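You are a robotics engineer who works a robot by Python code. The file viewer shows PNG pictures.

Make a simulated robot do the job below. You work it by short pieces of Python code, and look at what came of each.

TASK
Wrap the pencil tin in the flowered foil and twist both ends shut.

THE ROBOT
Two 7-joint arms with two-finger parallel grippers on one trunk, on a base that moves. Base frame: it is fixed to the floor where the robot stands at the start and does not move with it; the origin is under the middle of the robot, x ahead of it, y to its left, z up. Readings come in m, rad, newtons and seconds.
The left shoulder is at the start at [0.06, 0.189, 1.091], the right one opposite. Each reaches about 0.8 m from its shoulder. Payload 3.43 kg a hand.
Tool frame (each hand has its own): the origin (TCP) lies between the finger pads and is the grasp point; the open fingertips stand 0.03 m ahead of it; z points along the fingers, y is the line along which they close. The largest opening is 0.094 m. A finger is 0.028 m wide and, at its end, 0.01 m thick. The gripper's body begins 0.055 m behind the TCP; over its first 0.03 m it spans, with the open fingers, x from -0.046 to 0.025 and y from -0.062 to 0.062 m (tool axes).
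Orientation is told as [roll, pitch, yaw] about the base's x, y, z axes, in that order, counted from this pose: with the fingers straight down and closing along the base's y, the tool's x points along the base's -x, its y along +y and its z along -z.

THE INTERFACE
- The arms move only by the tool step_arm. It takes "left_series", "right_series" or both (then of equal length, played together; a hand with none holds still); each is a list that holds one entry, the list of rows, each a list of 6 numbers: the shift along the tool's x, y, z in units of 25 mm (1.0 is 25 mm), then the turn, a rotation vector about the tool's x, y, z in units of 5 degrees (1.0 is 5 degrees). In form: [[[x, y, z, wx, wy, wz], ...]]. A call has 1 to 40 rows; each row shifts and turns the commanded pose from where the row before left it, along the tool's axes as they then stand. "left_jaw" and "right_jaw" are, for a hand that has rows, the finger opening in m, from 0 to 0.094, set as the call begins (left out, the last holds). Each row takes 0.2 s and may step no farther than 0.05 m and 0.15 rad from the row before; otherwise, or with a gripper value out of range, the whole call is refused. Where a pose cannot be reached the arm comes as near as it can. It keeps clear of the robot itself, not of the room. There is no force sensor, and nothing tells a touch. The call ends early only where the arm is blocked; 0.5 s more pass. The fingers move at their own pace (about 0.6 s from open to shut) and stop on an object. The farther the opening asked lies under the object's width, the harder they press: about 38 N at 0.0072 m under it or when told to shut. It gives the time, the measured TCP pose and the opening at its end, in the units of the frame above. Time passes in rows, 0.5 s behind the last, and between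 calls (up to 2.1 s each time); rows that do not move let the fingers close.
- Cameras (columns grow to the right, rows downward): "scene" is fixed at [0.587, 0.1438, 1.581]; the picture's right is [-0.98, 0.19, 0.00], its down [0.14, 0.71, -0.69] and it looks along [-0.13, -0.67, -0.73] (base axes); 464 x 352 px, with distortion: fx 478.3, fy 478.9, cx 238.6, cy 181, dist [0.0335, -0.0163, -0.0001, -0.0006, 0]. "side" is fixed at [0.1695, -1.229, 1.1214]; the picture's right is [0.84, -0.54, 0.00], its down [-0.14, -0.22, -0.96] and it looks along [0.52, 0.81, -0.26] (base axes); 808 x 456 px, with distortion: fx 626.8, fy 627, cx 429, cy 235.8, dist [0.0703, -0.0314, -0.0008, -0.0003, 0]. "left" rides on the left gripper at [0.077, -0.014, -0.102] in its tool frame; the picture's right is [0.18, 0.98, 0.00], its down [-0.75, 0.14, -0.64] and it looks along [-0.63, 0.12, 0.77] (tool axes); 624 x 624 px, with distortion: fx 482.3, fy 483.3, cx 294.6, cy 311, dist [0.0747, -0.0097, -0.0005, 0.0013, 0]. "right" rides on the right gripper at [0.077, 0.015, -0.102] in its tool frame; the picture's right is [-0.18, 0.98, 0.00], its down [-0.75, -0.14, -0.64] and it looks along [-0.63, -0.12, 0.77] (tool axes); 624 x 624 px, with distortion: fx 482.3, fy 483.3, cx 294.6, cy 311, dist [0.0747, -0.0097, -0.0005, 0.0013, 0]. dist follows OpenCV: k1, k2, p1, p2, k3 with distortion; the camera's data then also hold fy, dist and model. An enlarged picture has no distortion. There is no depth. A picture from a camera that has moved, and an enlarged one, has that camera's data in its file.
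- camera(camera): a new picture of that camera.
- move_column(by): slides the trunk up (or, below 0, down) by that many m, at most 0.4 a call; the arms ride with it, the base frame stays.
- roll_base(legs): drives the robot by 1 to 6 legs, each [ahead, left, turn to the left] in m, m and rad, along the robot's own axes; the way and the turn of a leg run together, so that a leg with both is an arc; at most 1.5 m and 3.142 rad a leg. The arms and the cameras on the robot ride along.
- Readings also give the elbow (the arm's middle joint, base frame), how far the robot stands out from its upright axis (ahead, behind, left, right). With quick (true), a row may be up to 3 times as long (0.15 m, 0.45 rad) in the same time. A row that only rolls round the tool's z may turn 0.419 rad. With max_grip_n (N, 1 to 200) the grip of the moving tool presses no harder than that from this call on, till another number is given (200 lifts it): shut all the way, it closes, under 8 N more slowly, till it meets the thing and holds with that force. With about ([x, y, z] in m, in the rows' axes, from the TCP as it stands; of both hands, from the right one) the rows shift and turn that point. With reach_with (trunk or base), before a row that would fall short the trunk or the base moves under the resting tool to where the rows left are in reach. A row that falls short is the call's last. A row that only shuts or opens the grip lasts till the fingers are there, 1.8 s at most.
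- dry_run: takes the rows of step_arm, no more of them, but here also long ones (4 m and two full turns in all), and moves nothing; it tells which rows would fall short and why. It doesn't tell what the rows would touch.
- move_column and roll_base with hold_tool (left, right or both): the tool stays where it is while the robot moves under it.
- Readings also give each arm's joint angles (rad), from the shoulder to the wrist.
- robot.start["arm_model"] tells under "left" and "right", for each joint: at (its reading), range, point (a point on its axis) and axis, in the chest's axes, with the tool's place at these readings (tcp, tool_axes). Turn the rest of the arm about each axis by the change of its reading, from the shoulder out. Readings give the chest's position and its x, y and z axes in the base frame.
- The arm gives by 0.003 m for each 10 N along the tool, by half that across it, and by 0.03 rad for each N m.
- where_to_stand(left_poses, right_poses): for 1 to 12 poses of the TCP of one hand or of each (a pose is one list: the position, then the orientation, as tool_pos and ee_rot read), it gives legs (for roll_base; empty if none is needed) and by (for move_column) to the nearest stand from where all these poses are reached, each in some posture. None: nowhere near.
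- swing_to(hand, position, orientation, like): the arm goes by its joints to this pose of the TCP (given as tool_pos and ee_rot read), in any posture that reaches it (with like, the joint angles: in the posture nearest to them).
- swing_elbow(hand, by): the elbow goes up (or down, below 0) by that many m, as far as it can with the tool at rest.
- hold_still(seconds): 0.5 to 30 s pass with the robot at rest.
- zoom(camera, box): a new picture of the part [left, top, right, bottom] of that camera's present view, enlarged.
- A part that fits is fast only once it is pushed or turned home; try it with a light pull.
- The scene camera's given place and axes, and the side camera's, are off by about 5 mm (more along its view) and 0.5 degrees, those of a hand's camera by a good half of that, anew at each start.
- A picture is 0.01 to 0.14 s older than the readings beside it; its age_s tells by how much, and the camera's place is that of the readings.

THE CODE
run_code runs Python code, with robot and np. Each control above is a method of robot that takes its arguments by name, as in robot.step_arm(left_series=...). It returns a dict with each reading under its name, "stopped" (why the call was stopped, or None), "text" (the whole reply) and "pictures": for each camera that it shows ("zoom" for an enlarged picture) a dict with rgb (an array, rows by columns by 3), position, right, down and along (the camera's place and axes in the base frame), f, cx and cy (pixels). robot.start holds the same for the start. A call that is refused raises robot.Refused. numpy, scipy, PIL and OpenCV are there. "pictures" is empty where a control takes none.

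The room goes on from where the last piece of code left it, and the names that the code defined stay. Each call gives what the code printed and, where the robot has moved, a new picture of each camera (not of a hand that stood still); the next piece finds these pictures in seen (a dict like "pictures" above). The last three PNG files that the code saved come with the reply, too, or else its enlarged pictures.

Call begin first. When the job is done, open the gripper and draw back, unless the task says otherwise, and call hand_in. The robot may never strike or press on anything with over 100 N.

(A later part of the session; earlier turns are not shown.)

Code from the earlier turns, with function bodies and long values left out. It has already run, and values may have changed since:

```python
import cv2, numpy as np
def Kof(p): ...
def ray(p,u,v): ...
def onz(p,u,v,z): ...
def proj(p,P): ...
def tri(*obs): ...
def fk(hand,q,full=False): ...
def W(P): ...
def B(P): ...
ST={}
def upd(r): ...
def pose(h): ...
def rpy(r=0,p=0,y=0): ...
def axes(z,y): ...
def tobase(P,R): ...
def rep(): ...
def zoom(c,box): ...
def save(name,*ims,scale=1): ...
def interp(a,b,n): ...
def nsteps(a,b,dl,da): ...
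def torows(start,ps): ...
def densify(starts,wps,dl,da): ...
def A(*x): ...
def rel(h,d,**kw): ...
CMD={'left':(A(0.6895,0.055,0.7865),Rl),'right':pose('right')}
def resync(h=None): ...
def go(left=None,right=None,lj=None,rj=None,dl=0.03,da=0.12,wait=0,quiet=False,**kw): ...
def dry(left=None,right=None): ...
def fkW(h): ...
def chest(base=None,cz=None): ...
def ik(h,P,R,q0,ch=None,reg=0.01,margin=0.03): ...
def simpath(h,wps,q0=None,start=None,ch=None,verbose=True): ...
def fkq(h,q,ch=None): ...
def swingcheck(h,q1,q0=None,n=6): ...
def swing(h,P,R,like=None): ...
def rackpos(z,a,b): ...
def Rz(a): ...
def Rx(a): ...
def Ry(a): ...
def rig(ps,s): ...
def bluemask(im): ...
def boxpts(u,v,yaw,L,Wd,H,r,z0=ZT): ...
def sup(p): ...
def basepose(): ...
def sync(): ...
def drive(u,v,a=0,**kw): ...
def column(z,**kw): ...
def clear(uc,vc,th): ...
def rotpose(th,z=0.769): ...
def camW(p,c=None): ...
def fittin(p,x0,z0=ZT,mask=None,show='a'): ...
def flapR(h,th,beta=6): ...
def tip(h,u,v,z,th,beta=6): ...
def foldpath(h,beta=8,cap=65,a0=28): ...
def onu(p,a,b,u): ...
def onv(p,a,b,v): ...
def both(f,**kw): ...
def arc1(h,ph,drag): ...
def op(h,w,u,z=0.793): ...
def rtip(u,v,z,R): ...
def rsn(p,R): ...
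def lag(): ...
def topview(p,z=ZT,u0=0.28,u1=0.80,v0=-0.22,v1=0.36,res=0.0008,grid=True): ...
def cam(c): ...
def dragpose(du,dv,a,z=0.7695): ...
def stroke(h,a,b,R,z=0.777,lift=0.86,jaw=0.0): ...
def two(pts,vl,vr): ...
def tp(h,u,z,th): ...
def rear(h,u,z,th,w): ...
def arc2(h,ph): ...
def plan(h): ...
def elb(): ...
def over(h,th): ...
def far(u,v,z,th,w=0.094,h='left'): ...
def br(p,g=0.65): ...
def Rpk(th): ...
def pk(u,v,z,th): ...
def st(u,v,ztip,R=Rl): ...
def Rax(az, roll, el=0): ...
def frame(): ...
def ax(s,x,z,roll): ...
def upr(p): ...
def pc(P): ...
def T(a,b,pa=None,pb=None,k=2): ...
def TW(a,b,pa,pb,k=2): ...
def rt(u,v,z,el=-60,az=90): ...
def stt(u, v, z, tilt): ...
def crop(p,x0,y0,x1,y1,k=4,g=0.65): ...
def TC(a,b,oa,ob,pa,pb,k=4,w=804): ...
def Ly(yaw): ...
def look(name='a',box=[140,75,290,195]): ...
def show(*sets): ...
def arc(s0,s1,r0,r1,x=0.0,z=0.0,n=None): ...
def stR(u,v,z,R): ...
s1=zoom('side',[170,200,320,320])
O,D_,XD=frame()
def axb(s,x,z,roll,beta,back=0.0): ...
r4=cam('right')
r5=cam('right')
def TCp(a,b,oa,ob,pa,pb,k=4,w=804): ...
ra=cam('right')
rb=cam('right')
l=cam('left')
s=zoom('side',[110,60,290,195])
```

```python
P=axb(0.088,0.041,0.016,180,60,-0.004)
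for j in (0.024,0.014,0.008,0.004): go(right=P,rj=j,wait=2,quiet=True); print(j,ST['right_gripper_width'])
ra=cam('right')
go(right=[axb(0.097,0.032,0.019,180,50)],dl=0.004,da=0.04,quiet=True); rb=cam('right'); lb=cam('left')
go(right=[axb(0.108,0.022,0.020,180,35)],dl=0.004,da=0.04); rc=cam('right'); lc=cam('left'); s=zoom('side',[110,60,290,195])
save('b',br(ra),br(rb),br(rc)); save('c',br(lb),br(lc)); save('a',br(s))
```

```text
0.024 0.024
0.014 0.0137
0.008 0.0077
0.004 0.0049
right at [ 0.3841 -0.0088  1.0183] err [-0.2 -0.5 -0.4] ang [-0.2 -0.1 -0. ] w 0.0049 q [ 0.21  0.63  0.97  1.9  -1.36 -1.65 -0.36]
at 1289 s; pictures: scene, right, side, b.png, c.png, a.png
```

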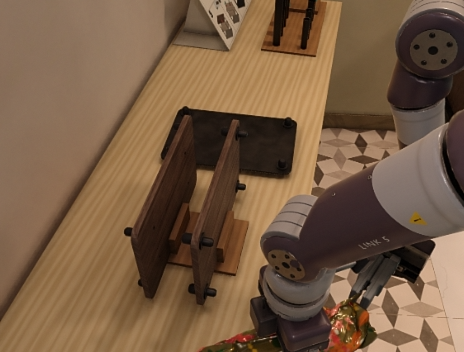

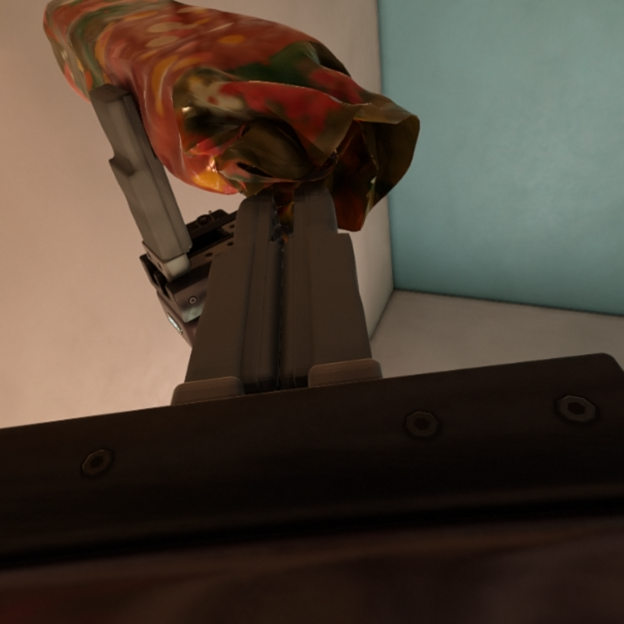

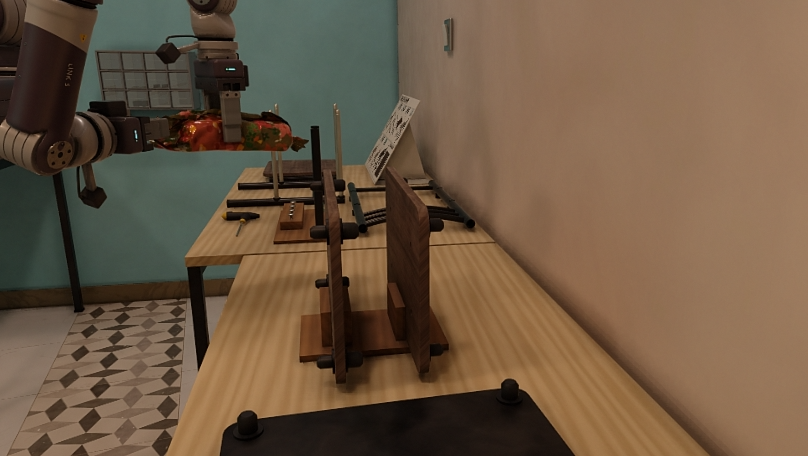

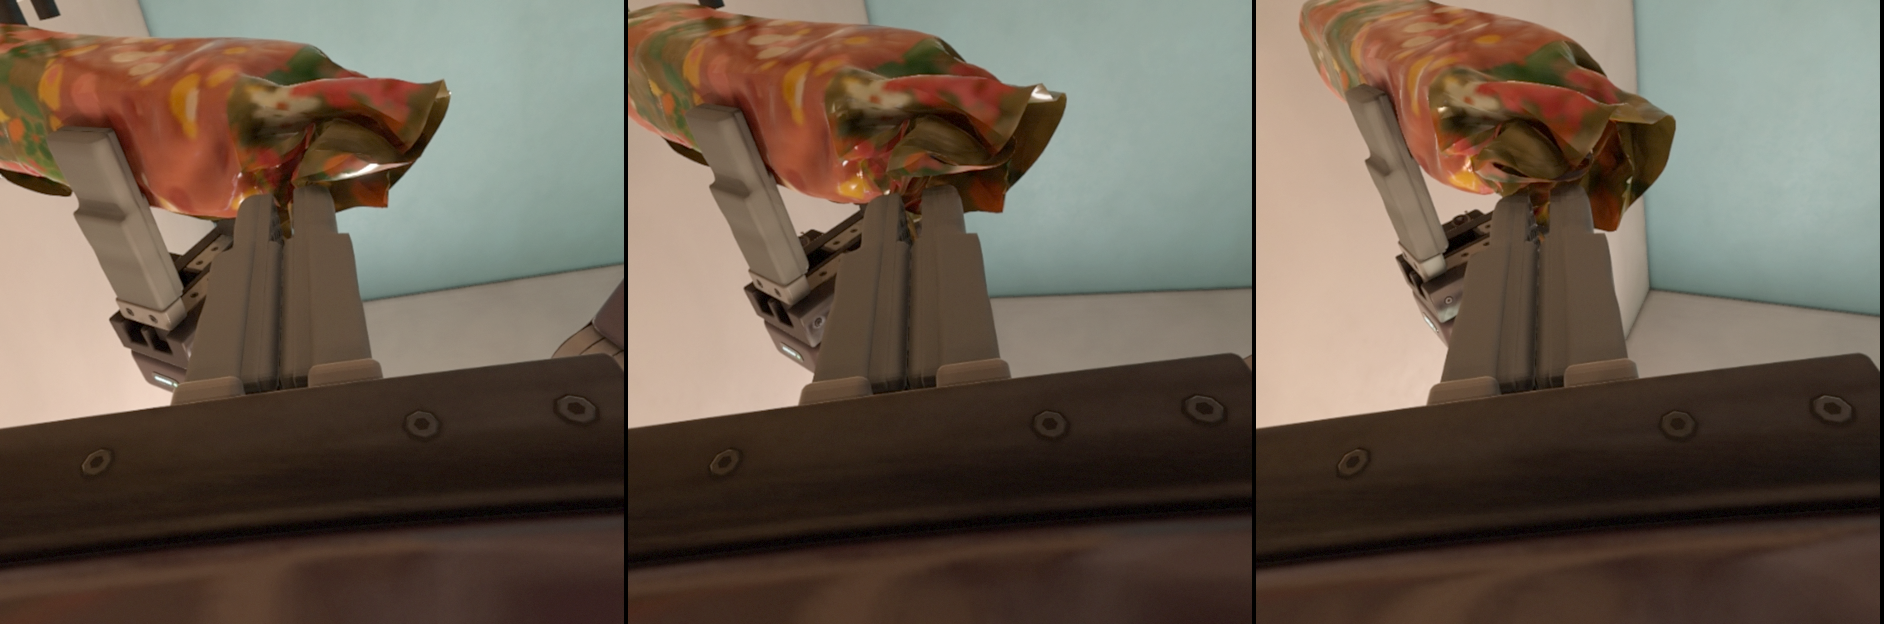

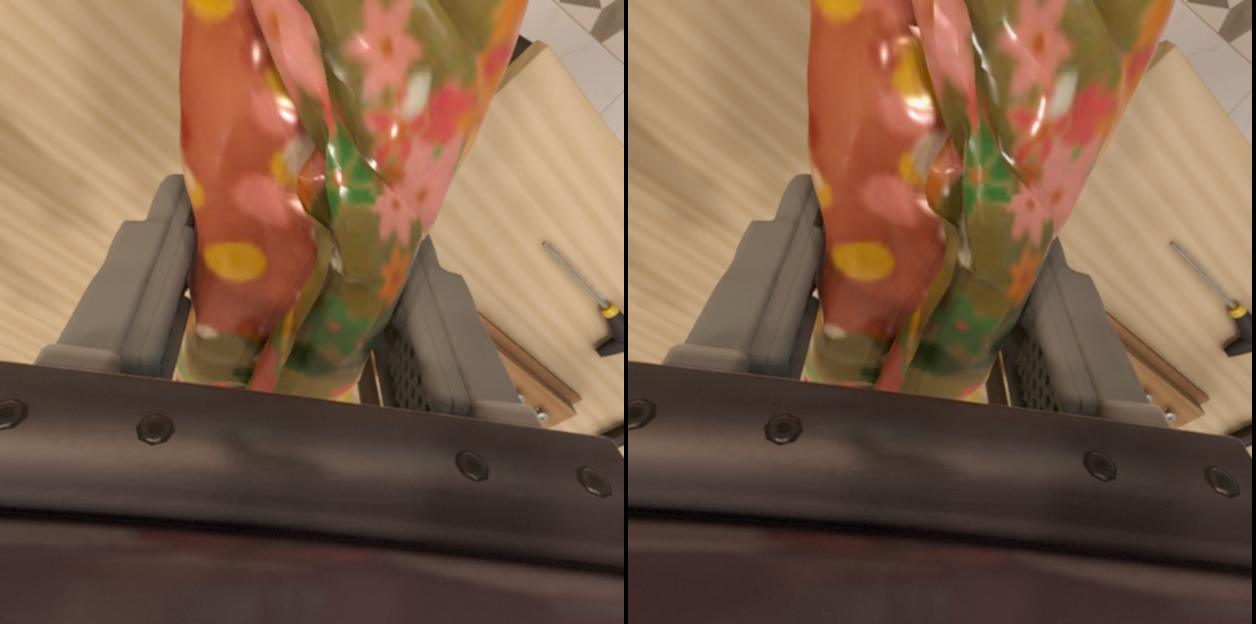

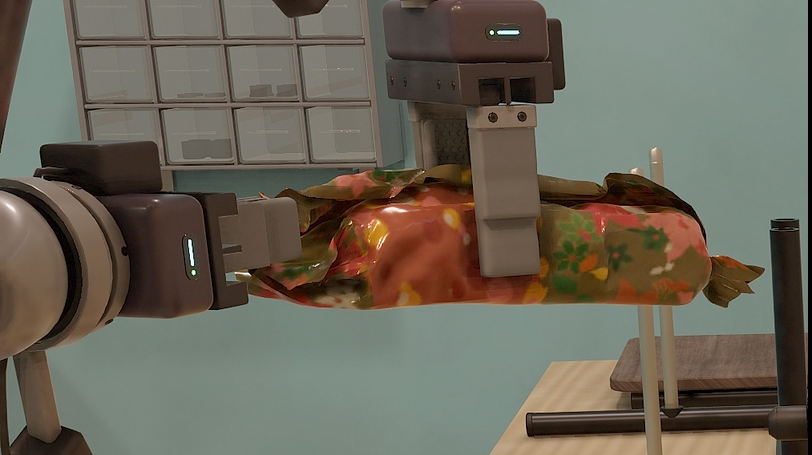

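```python
P=axb(0.114,0.018,0.014,180,22)
simpath('right',[P])
go(right=P,dl=0.003,da=0.04); s0=zoom('side',[110,60,290,195])
go(right=P,rj=0.016,wait=2,quiet=True)
go(right=axb(0.114,0.018,0.014,180,22,0.02),dl=0.005,quiet=True); ra=cam('right')
go(right=axb(0.114,0.018,0.0,180,35,0.09),rj=0.094,dl=0.015,quiet=True); rb=cam('right'); s1=zoom('side',[110,60,290,195])
save('b',br(ra),br(rb)); save('a',br(s0),br(s1))
```

```text
[ 0.371 -0.004  1.013] q [ 0.09  0.65  1.1   1.96 -1.07 -1.87 -0.49] err 0.0001
right at [ 0.3734 -0.0059  1.0124] err [ 2.1 -1.5 -0.3] ang [-0.2 -0.3  1.9] w 0.0045 q [ 0.12  0.64  1.09  1.95 -1.12 -1.83 -0.48]
!! right hand out of reach, approached as far as the arm can row 1 (row 1: the arm would meet the robot's body; short by 0.004 m and 0.0 rad)
right at [ 0.3719 -0.0069  1.0115] err [13.  13.2 -1.2] ang [-0.1 -0.1  1.9] w 0.0164 q [ 0.12  0.64  1.09  1.95 -1.12 -1.82 -0.49]
Traceback (most recent call last):
  File "code261", line 5, in <module>
    go(right=axb(0.114,0.018,0.014,180,22,0.02),dl=0.005,quiet=True); ra=cam('right')
    ~~^^^^^^^^^^^^^^^^^^^^^^^^^^^^^^^^^^^^^^^^^^^^^^^^^^^^^^^^^^^^^^
  File "code13", line 26, in go
    if bad: raise RuntimeError('move fell short')
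            ^^^^^^^^^^^^^^^^^^^^^^^^^^^^^^^^^^^^^
RuntimeError: move fell short
at 1297 s; pictures: scene, right, side, 1345_zoom.png
```

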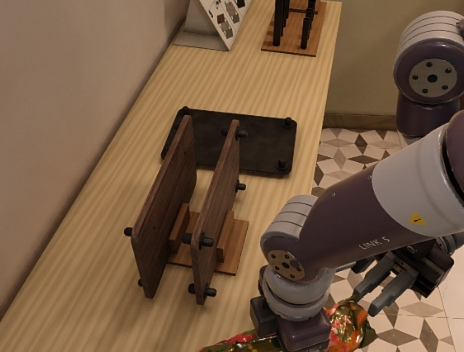

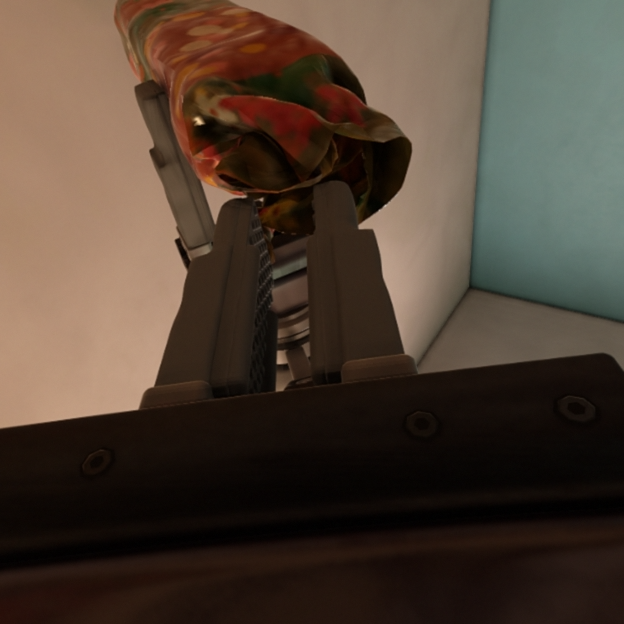

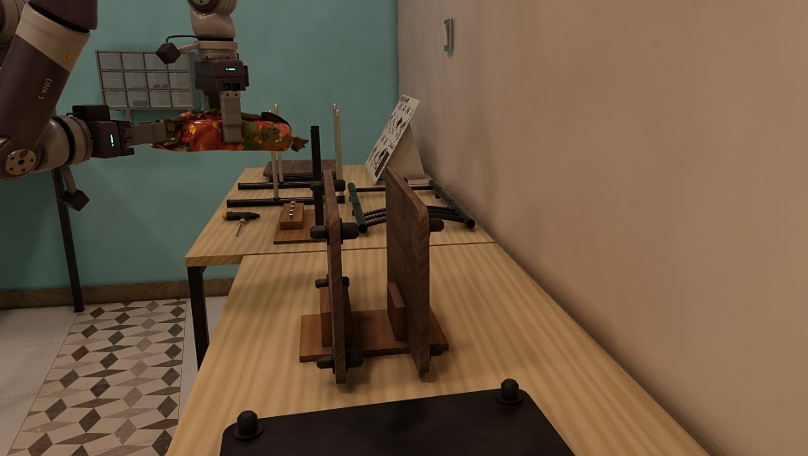

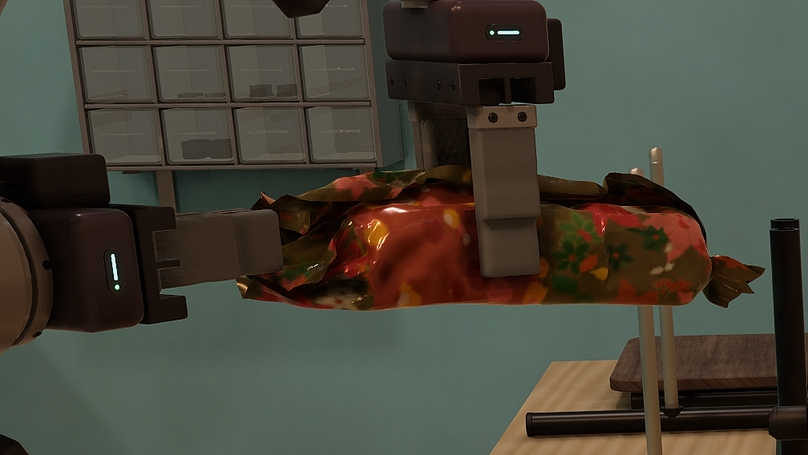

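```python
d=A(np.cos(np.radians(54)),np.sin(np.radians(54)),0)
go(left=(A(0.48,0.092,1.018)+0.035*d,Ly(30)),dl=0.006,quiet=True); ra=cam('right')
Pr,Rr=CMD['right']
w=[(Pr+A(0.015,-0.03,0),Rax(62,180)),(A(0.40,-0.11,1.0),Rax(75,180))]
simpath('right',w)
go(right=w,rj=0.094,dl=0.015,da=0.06,quiet=True); rb=cam('right'); s1=zoom('side',[110,60,310,210])
save('b',br(ra),br(rb)); save('a',br(s1),scale=1.5)
```

```text
[ 0.387 -0.037  1.012] q [ 0.35  0.65  0.98  1.87 -1.44 -1.62 -0.36] err 0.0001
  [ 0.4  -0.11  1.  ] q [ 0.58  0.77  0.81  1.65 -1.89 -1.54 -0.09] err 0.0001
at 1301 s; pictures: scene, right, left, side, b.png, a.png
```

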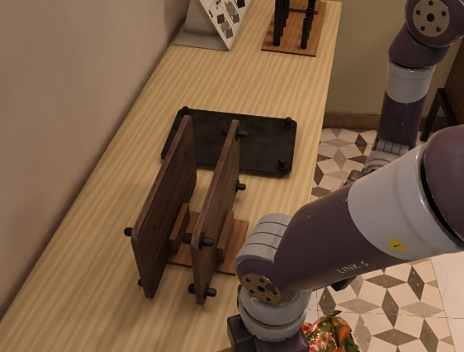

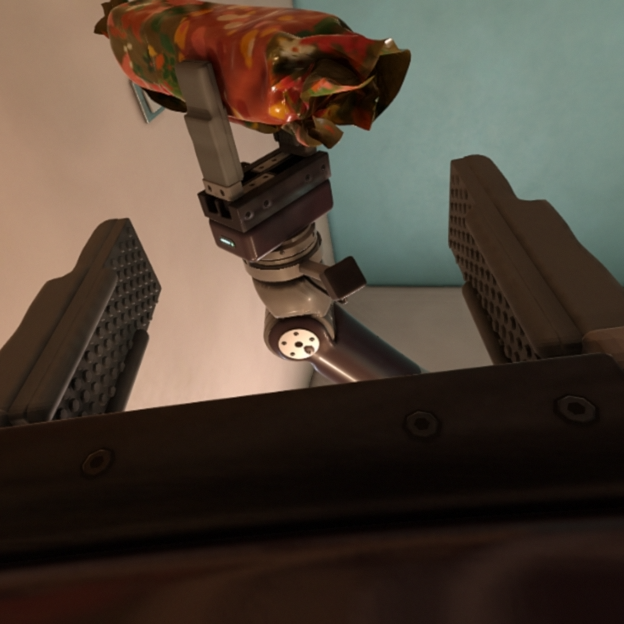

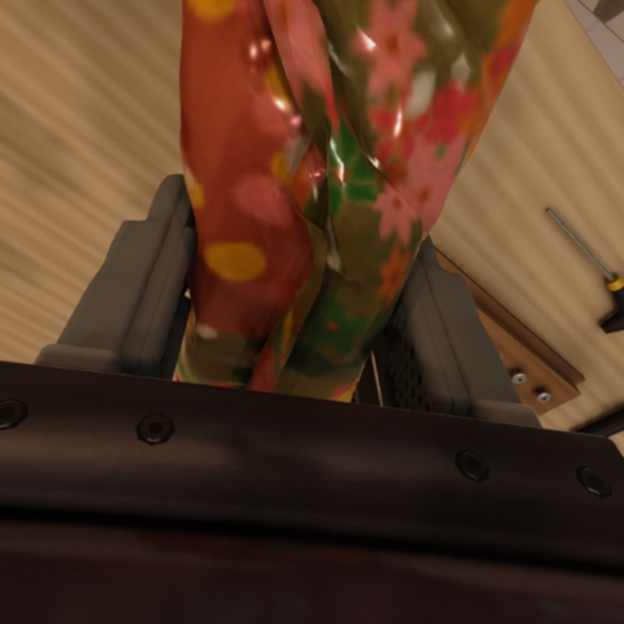

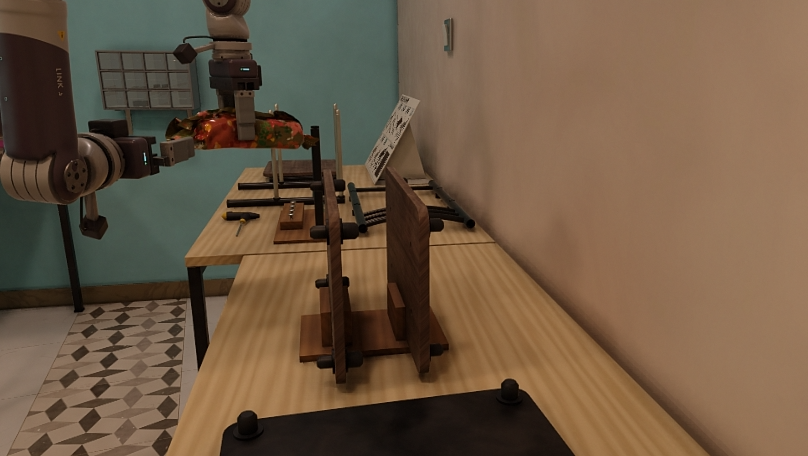

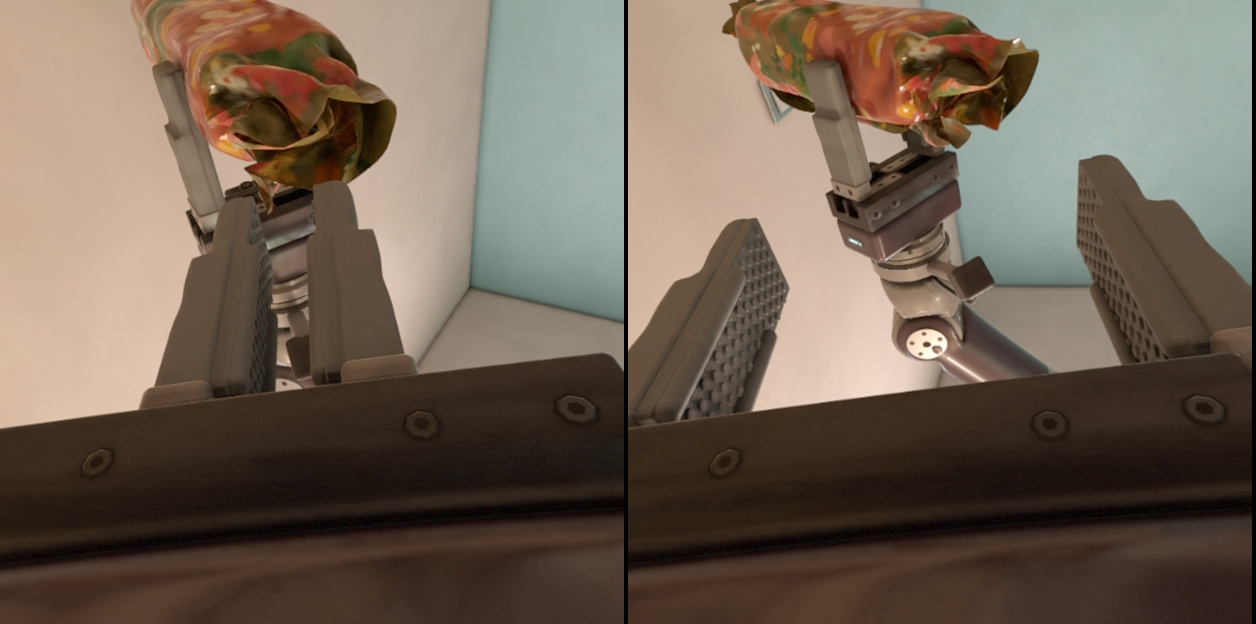

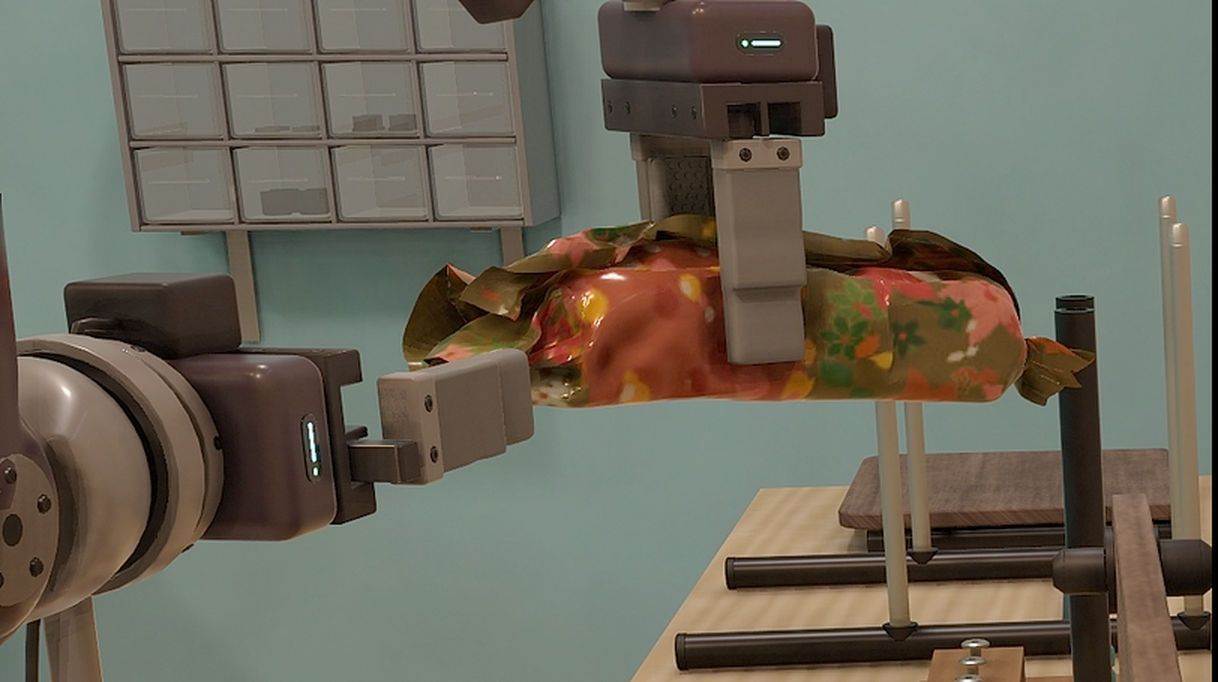

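```python
go(left=(A(0.48,0.092,1.018),Ly(75)),dl=0.01,da=0.04)
AZ=75; O,D_,XD=frame(); O=A(0.4805,0.091,1.001)
go(right=ax(0.17,0.0,-0.03,180),quiet=True); r2=cam('right')
go(right=[ax(0.17,0,0,120),ax(0.17,0.0,0.0,75)],da=0.14,quiet=True); r3=cam('right')
go(right=[ax(0.17,0.0,0.0,12)],da=0.14,quiet=True); r4=cam('right')
save('c',crop(r2,150,60,450,340,k=2),crop(r3,150,0,450,280,k=2),crop(r4,150,0,450,280,k=2))
```

```text
left at [0.4811 0.0907 1.0177] err [ 1.1 -1.3 -0.3] ang [ 0.1  0.3 -0.2] w 0.0562 q [-0.34  0.41  0.42  1.69 -0.    0.63  1.66]
at 1311 s; pictures: scene, right, left, side, c.png
```

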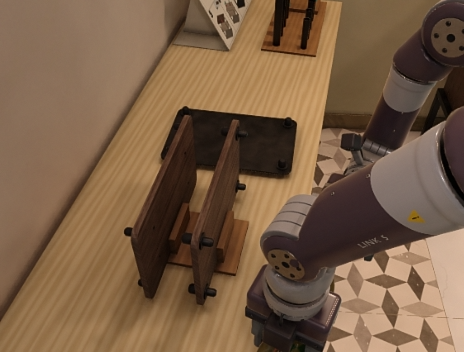

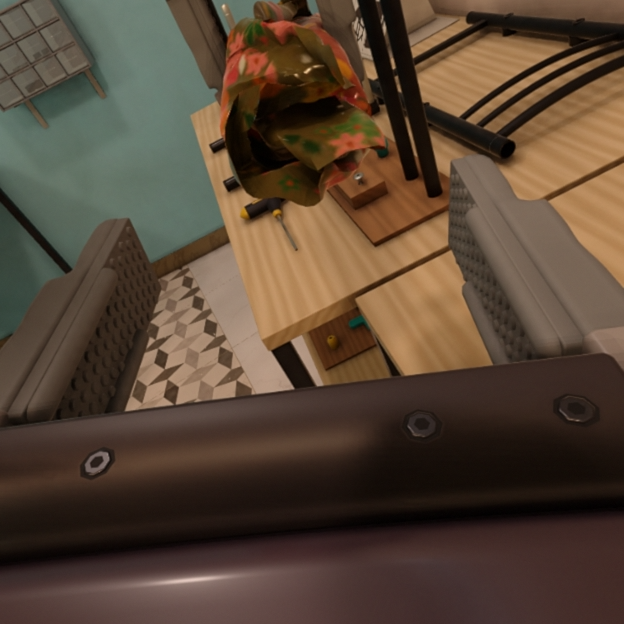

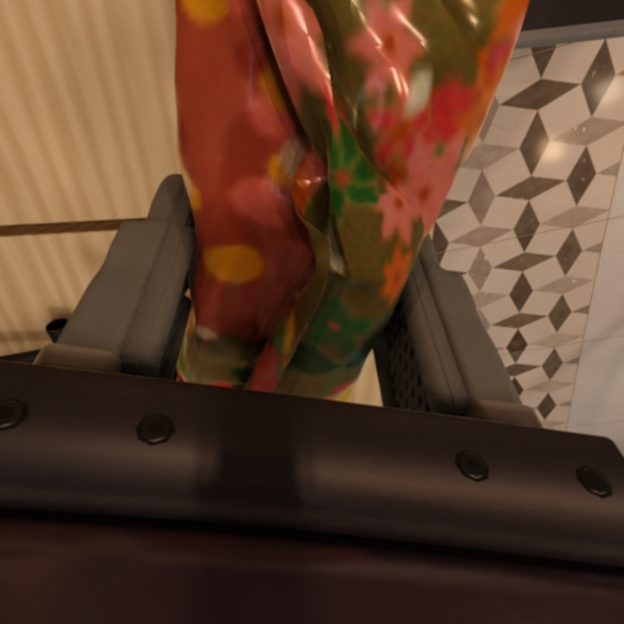

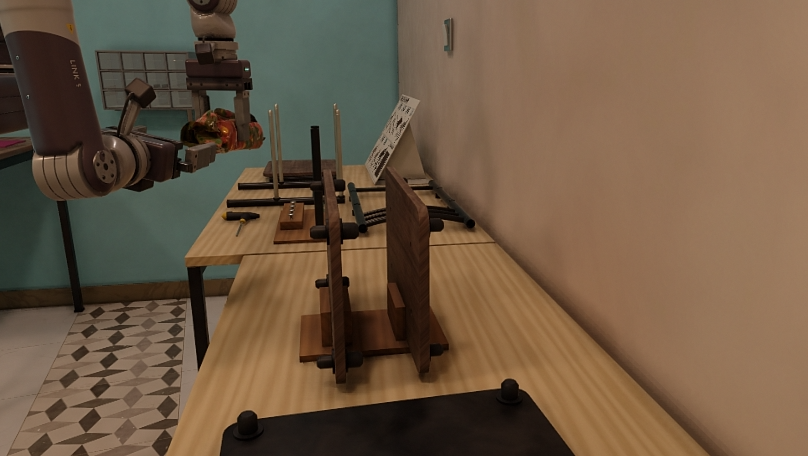

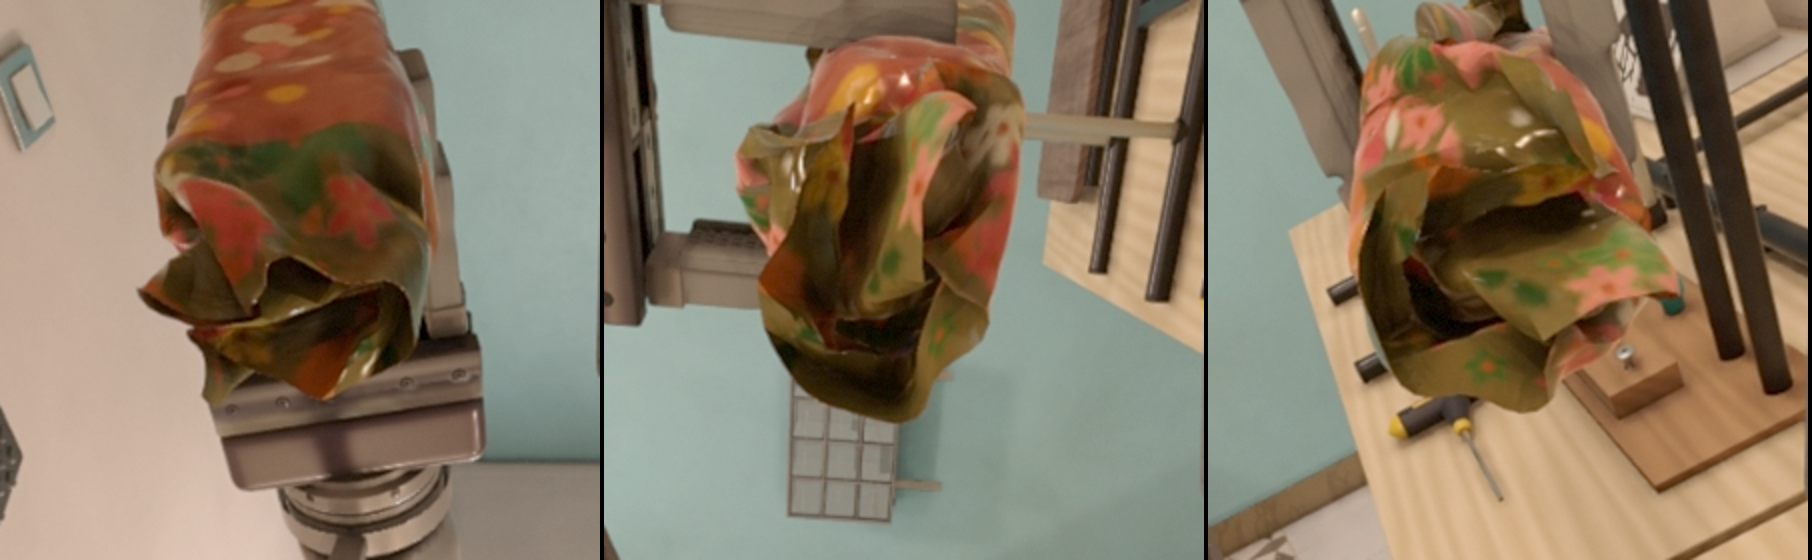

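```python
P=ax(0.088,0.004,0.0,12)
go(right=P,dl=0.01,quiet=True); ra=cam('right')
for j in (0.075,0.06,0.048): go(right=P,rj=j,wait=1,quiet=True)
rb=cam('right')
P=ax(0.090,0.002,0.0,12)
for j in (0.038,0.029,0.022): go(right=P,rj=j,wait=1,quiet=True)
rc=cam('right'); s=zoom('side',[140,75,290,195])
save('b',br(ra),br(rb),br(rc)); save('a',br(s))
```

```text
at 1319 s; pictures: scene, right, side, b.png, a.png
```

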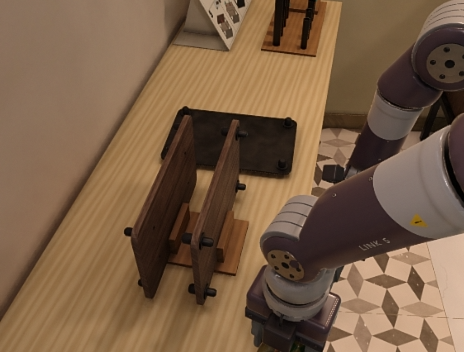

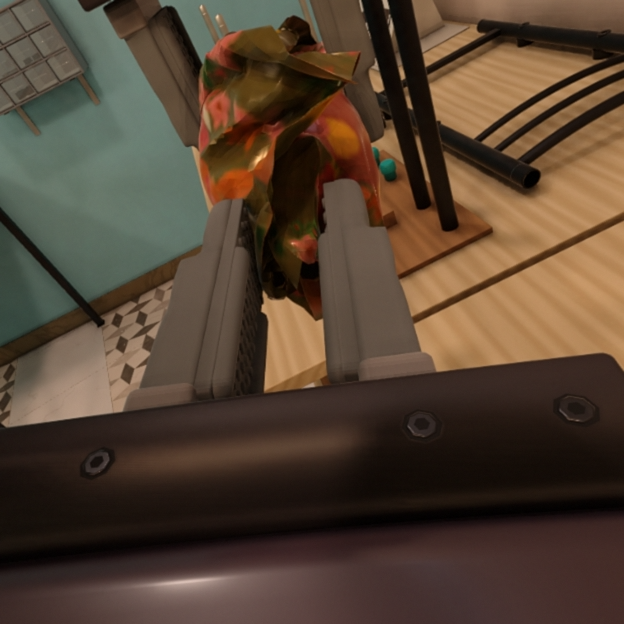

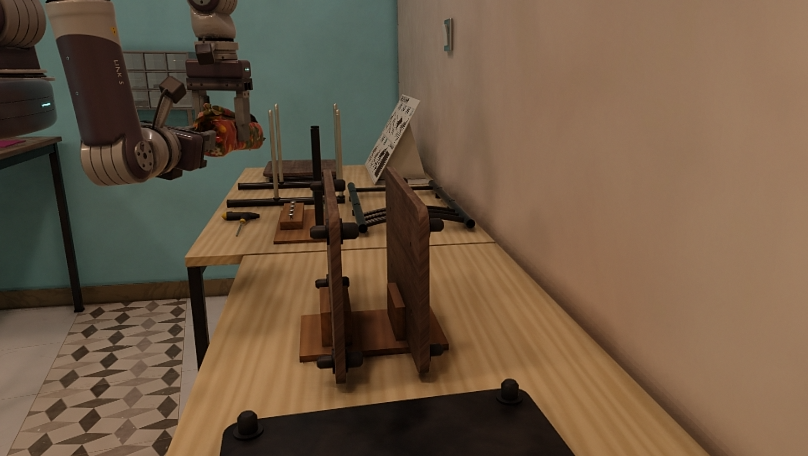

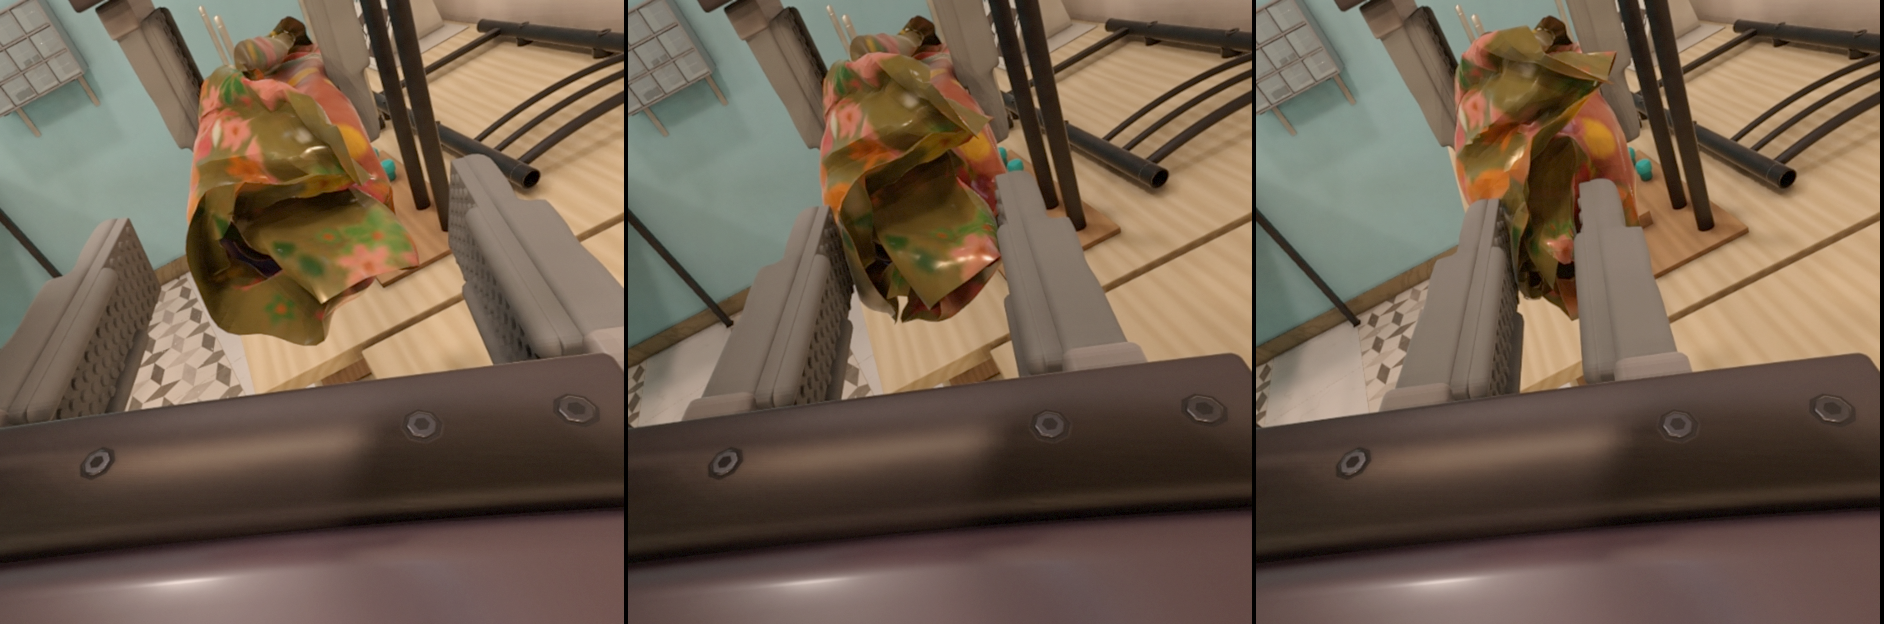

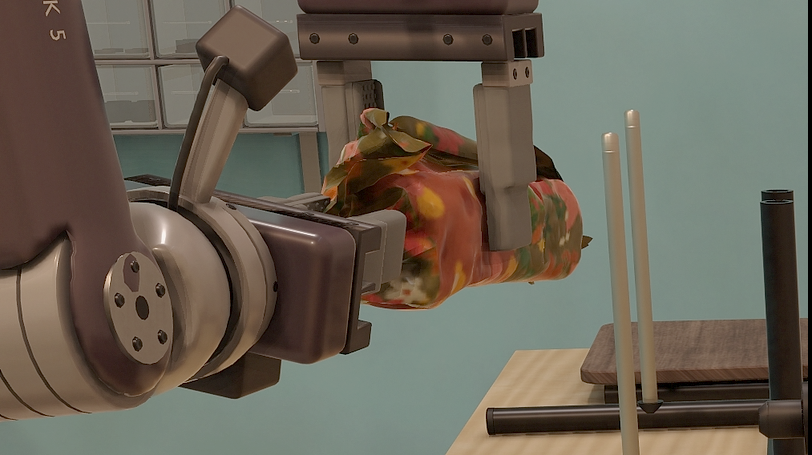

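```python
go(right=P,rj=0.035,wait=1,quiet=True); go(right=P,rj=0.094,wait=2,quiet=True)
go(right=ax(0.15,0.002,0.005,12),dl=0.012,quiet=True); r4=cam('right')
go(right=[ax(0.15,0.0,0.008,55),ax(0.15,0.0,0.008,95)],da=0.14,quiet=True); r5=cam('right')
save('c',crop(r4,130,0,430,300,k=3),crop(r5,130,0,430,300,k=3))
```

```text
at 1326 s; pictures: scene, right, side, c.png
```

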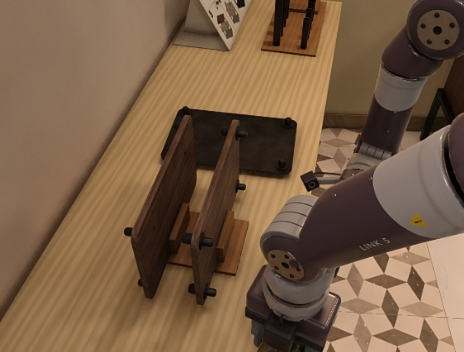

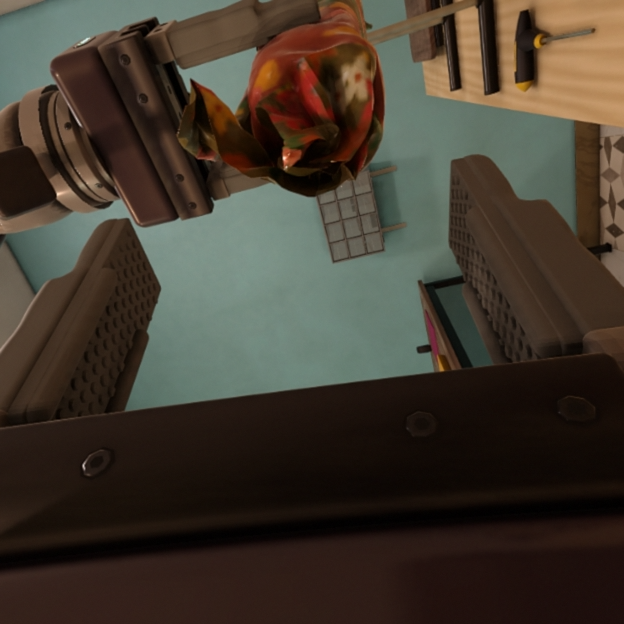

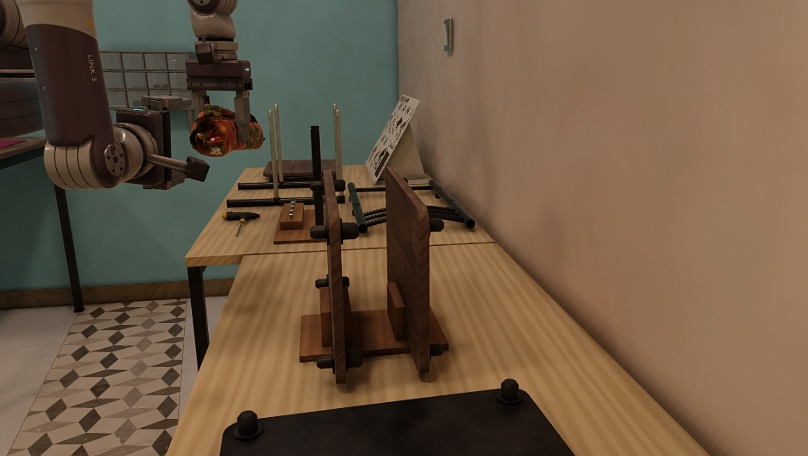

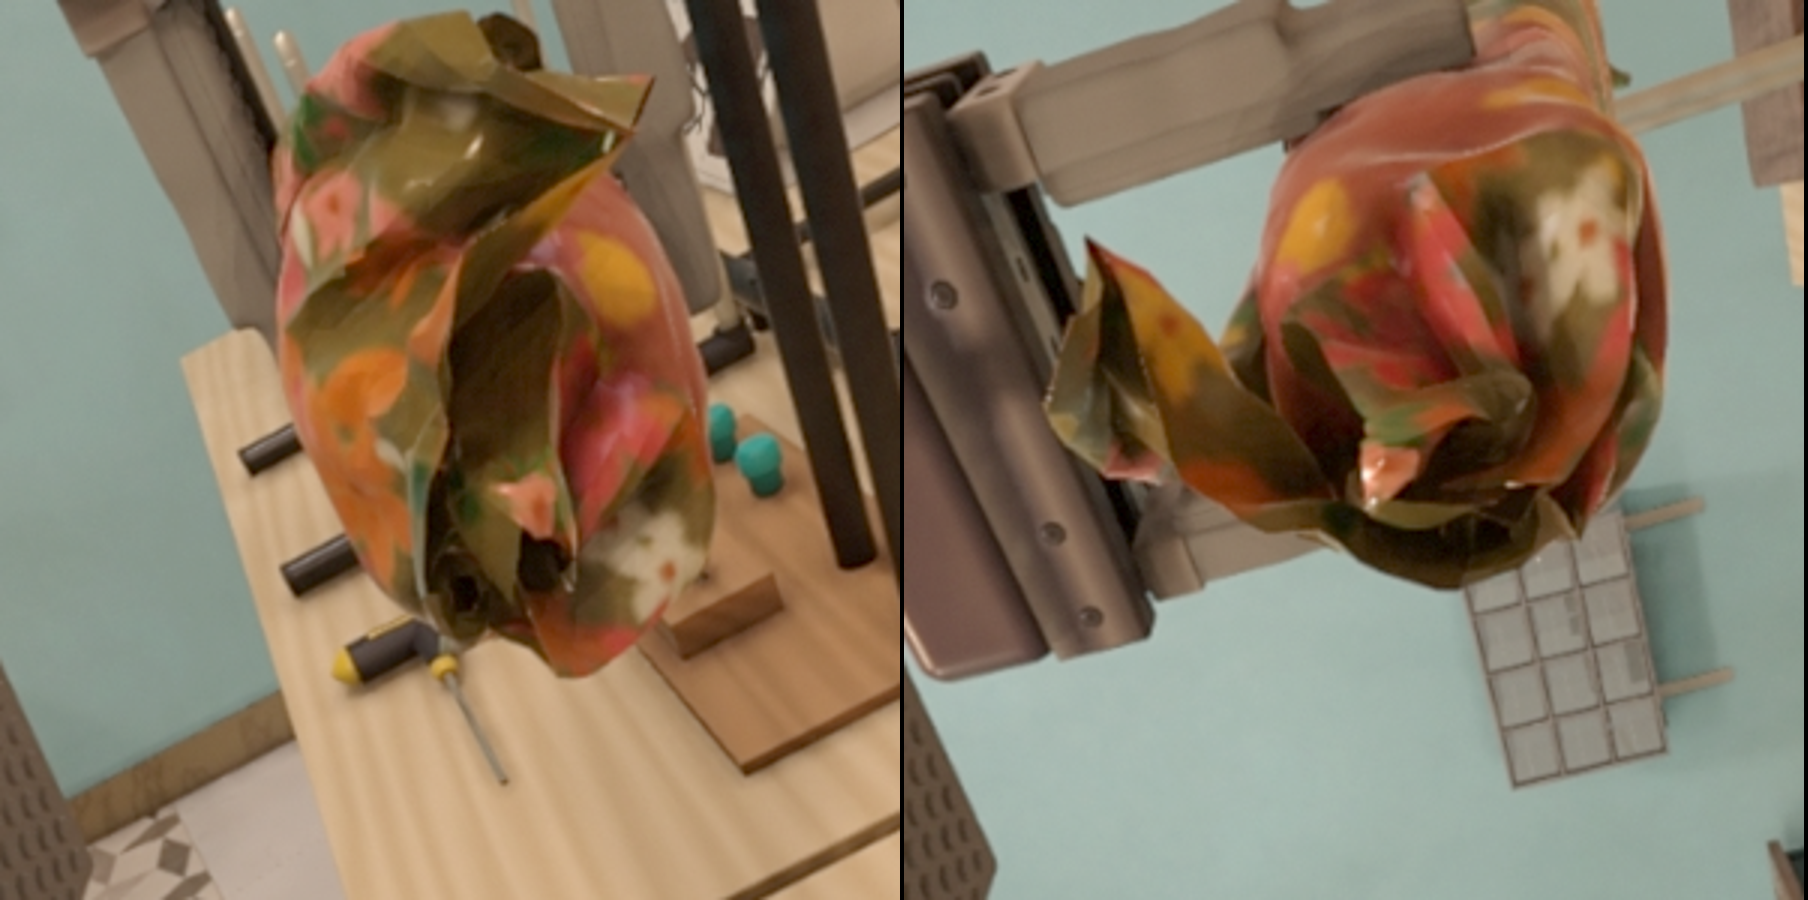

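```python
for n,a,b in [('corner',(654,76),(1087,237)),('corner2',(635,133),(1087,237)),('top',(470,13),(1045,403)),('flower',(666,568),(1587,233)),('pink',(540,497),(1405,460)),('rimbot',(570,678),(1578,538)),('yellow',(545,215),(1168,322))]:
    print(n,TCp(a,b,(130,0),(130,0),r4,r5,k=3,w=904))
```

```text
corner (array([0.084, 0.036, 0.039]), array([0.0007, 0.0007]))
corner2 (array([0.089, 0.035, 0.036]), array([0.002, 0.002]))
top (array([0.084, 0.019, 0.053]), array([0.0007, 0.0007]))
flower (array([ 0.079,  0.019, -0.022]), array([0.0008, 0.0008]))
pink (array([0.106, 0.008, 0.006]), array([0.0017, 0.0017]))
rimbot (array([ 0.124,  0.003, -0.012]), array([0.0044, 0.0044]))
yellow (array([0.085, 0.022, 0.032]), array([0.002, 0.002]))
at 1326 s; pictures: none, as the robot has not moved
```

```python
def axe(s,x,z,roll,el,back=0.0):
    R=Rax(AZ,roll,el); return (O-s*D_+x*XD+A(0,0,z)-(0.03+back)*R[:,2],R)
w=[axe(0.089,0.006,0.016,108,-20,0.05),axe(0.089,0.006,0.016,108,-20)]
simpath('right',w)
go(right=w[0],da=0.08,quiet=True); ra=cam('right')
go(right=w[1],dl=0.008); rb=cam('right'); l=cam('left'); s=zoom('side',[130,30,300,195])
save('b',br(ra),br(rb),br(l)); save('a',br(s))
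```

```text
[ 0.444 -0.069  1.044] q [ 0.34  0.3   0.87  1.75 -1.72 -1.25 -1.04] err 0.0
  [ 0.456 -0.024  1.027] q [ 0.18  0.35  0.9   1.71 -1.56 -1.21 -1.07] err 0.0
right at [ 0.4562 -0.0245  1.0285] err [ 0.3 -0.7  1.2] ang [ 0.1 -0.  -0.2] w 0.094 q [ 0.18  0.34  0.9   1.72 -1.56 -1.22 -1.07]
at 1329 s; pictures: scene, right, side, b.png, a.png
```

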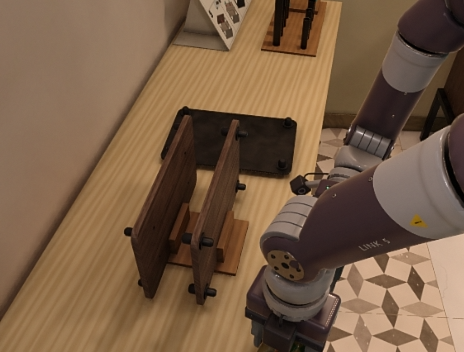

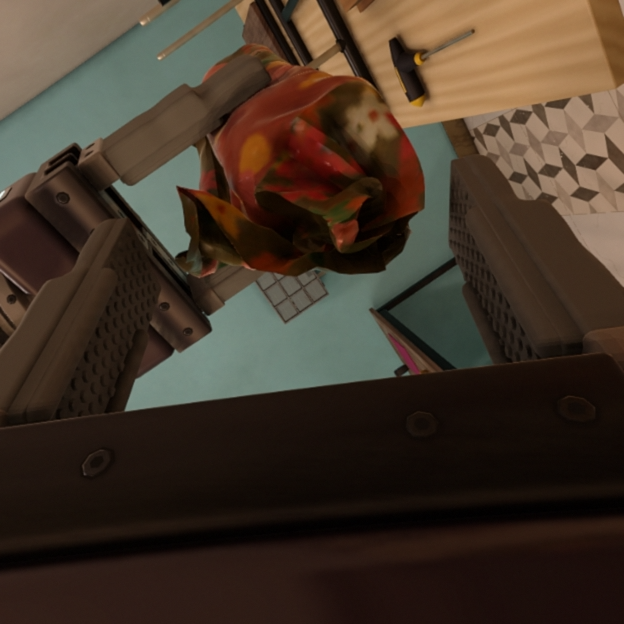

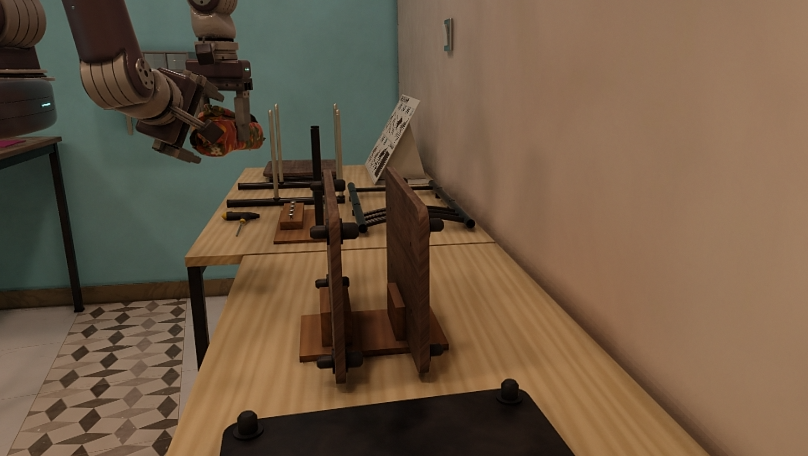

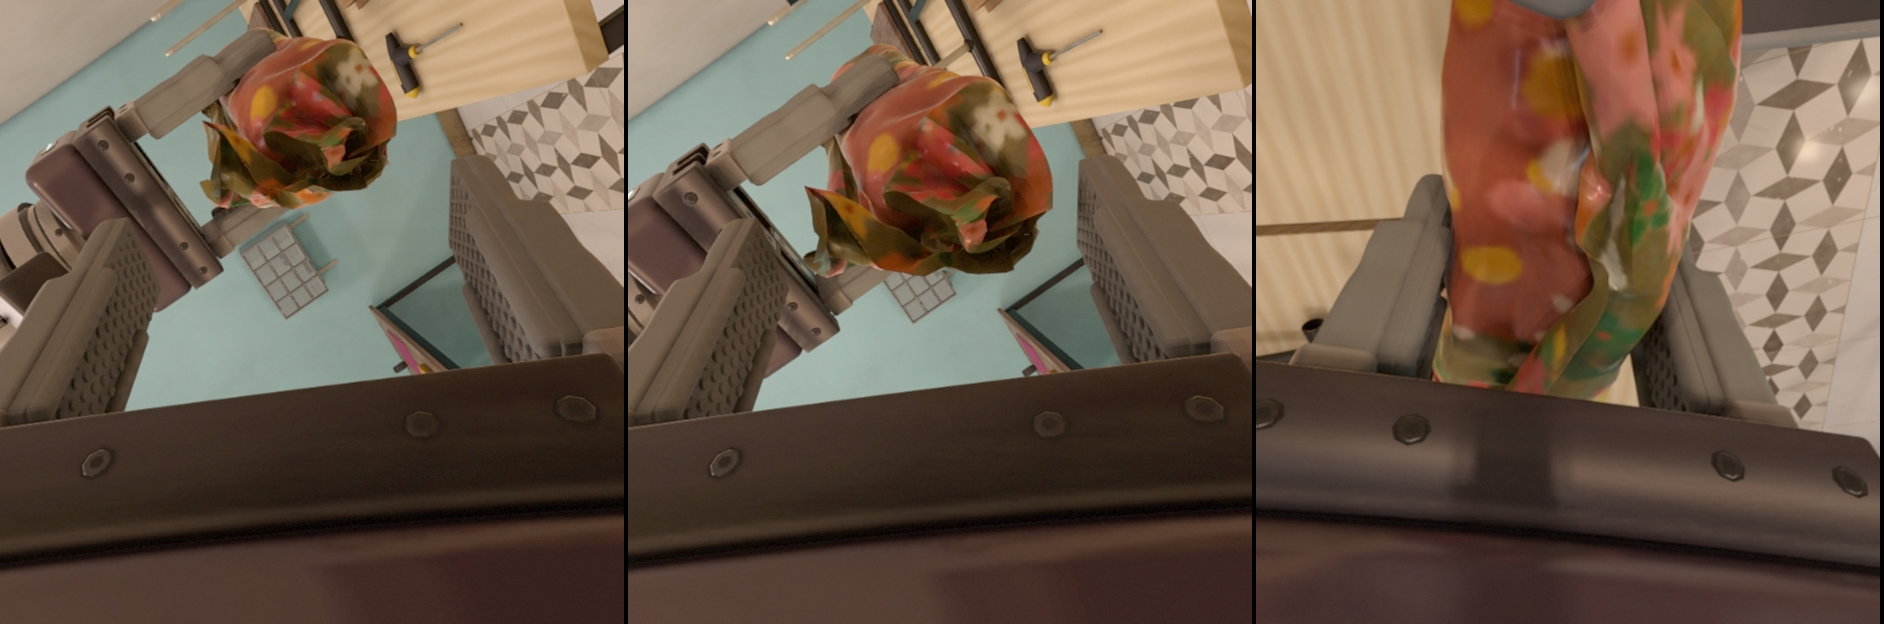

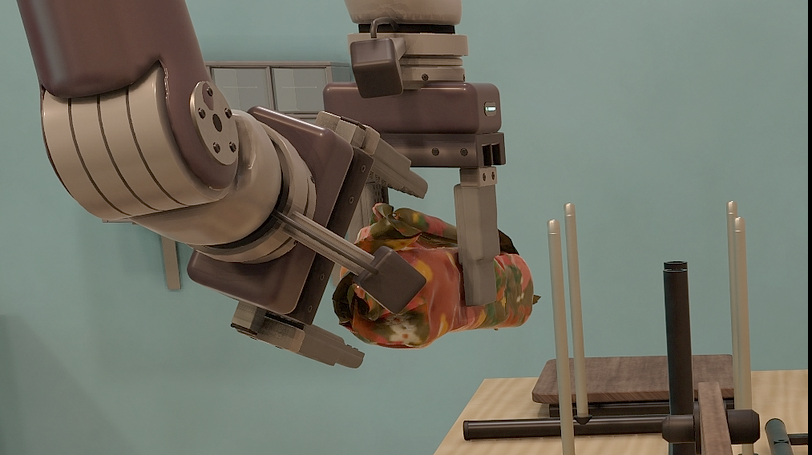

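```python
ims=[]
for j,s_,x_,z_,el in [(0.08,0.087,0.005,0.009,-16),(0.064,0.086,0.004,0.003,-11),(0.048,0.087,0.003,0.0,-6),(0.034,0.089,0.002,-0.001,0),(0.023,0.090,0.002,-0.001,0)]:
    go(right=axe(s_,x_,z_,108,el),rj=j,dl=0.004,da=0.04,wait=1,quiet=True); ims.append(br(cam('right')))
s=zoom('side',[140,75,290,195]); l=cam('left')
save('b',ims[1],ims[2],ims[4]); save('a',br(s),br(l))
```

```text
at 1334 s; pictures: scene, right, side, b.png, a.png
```

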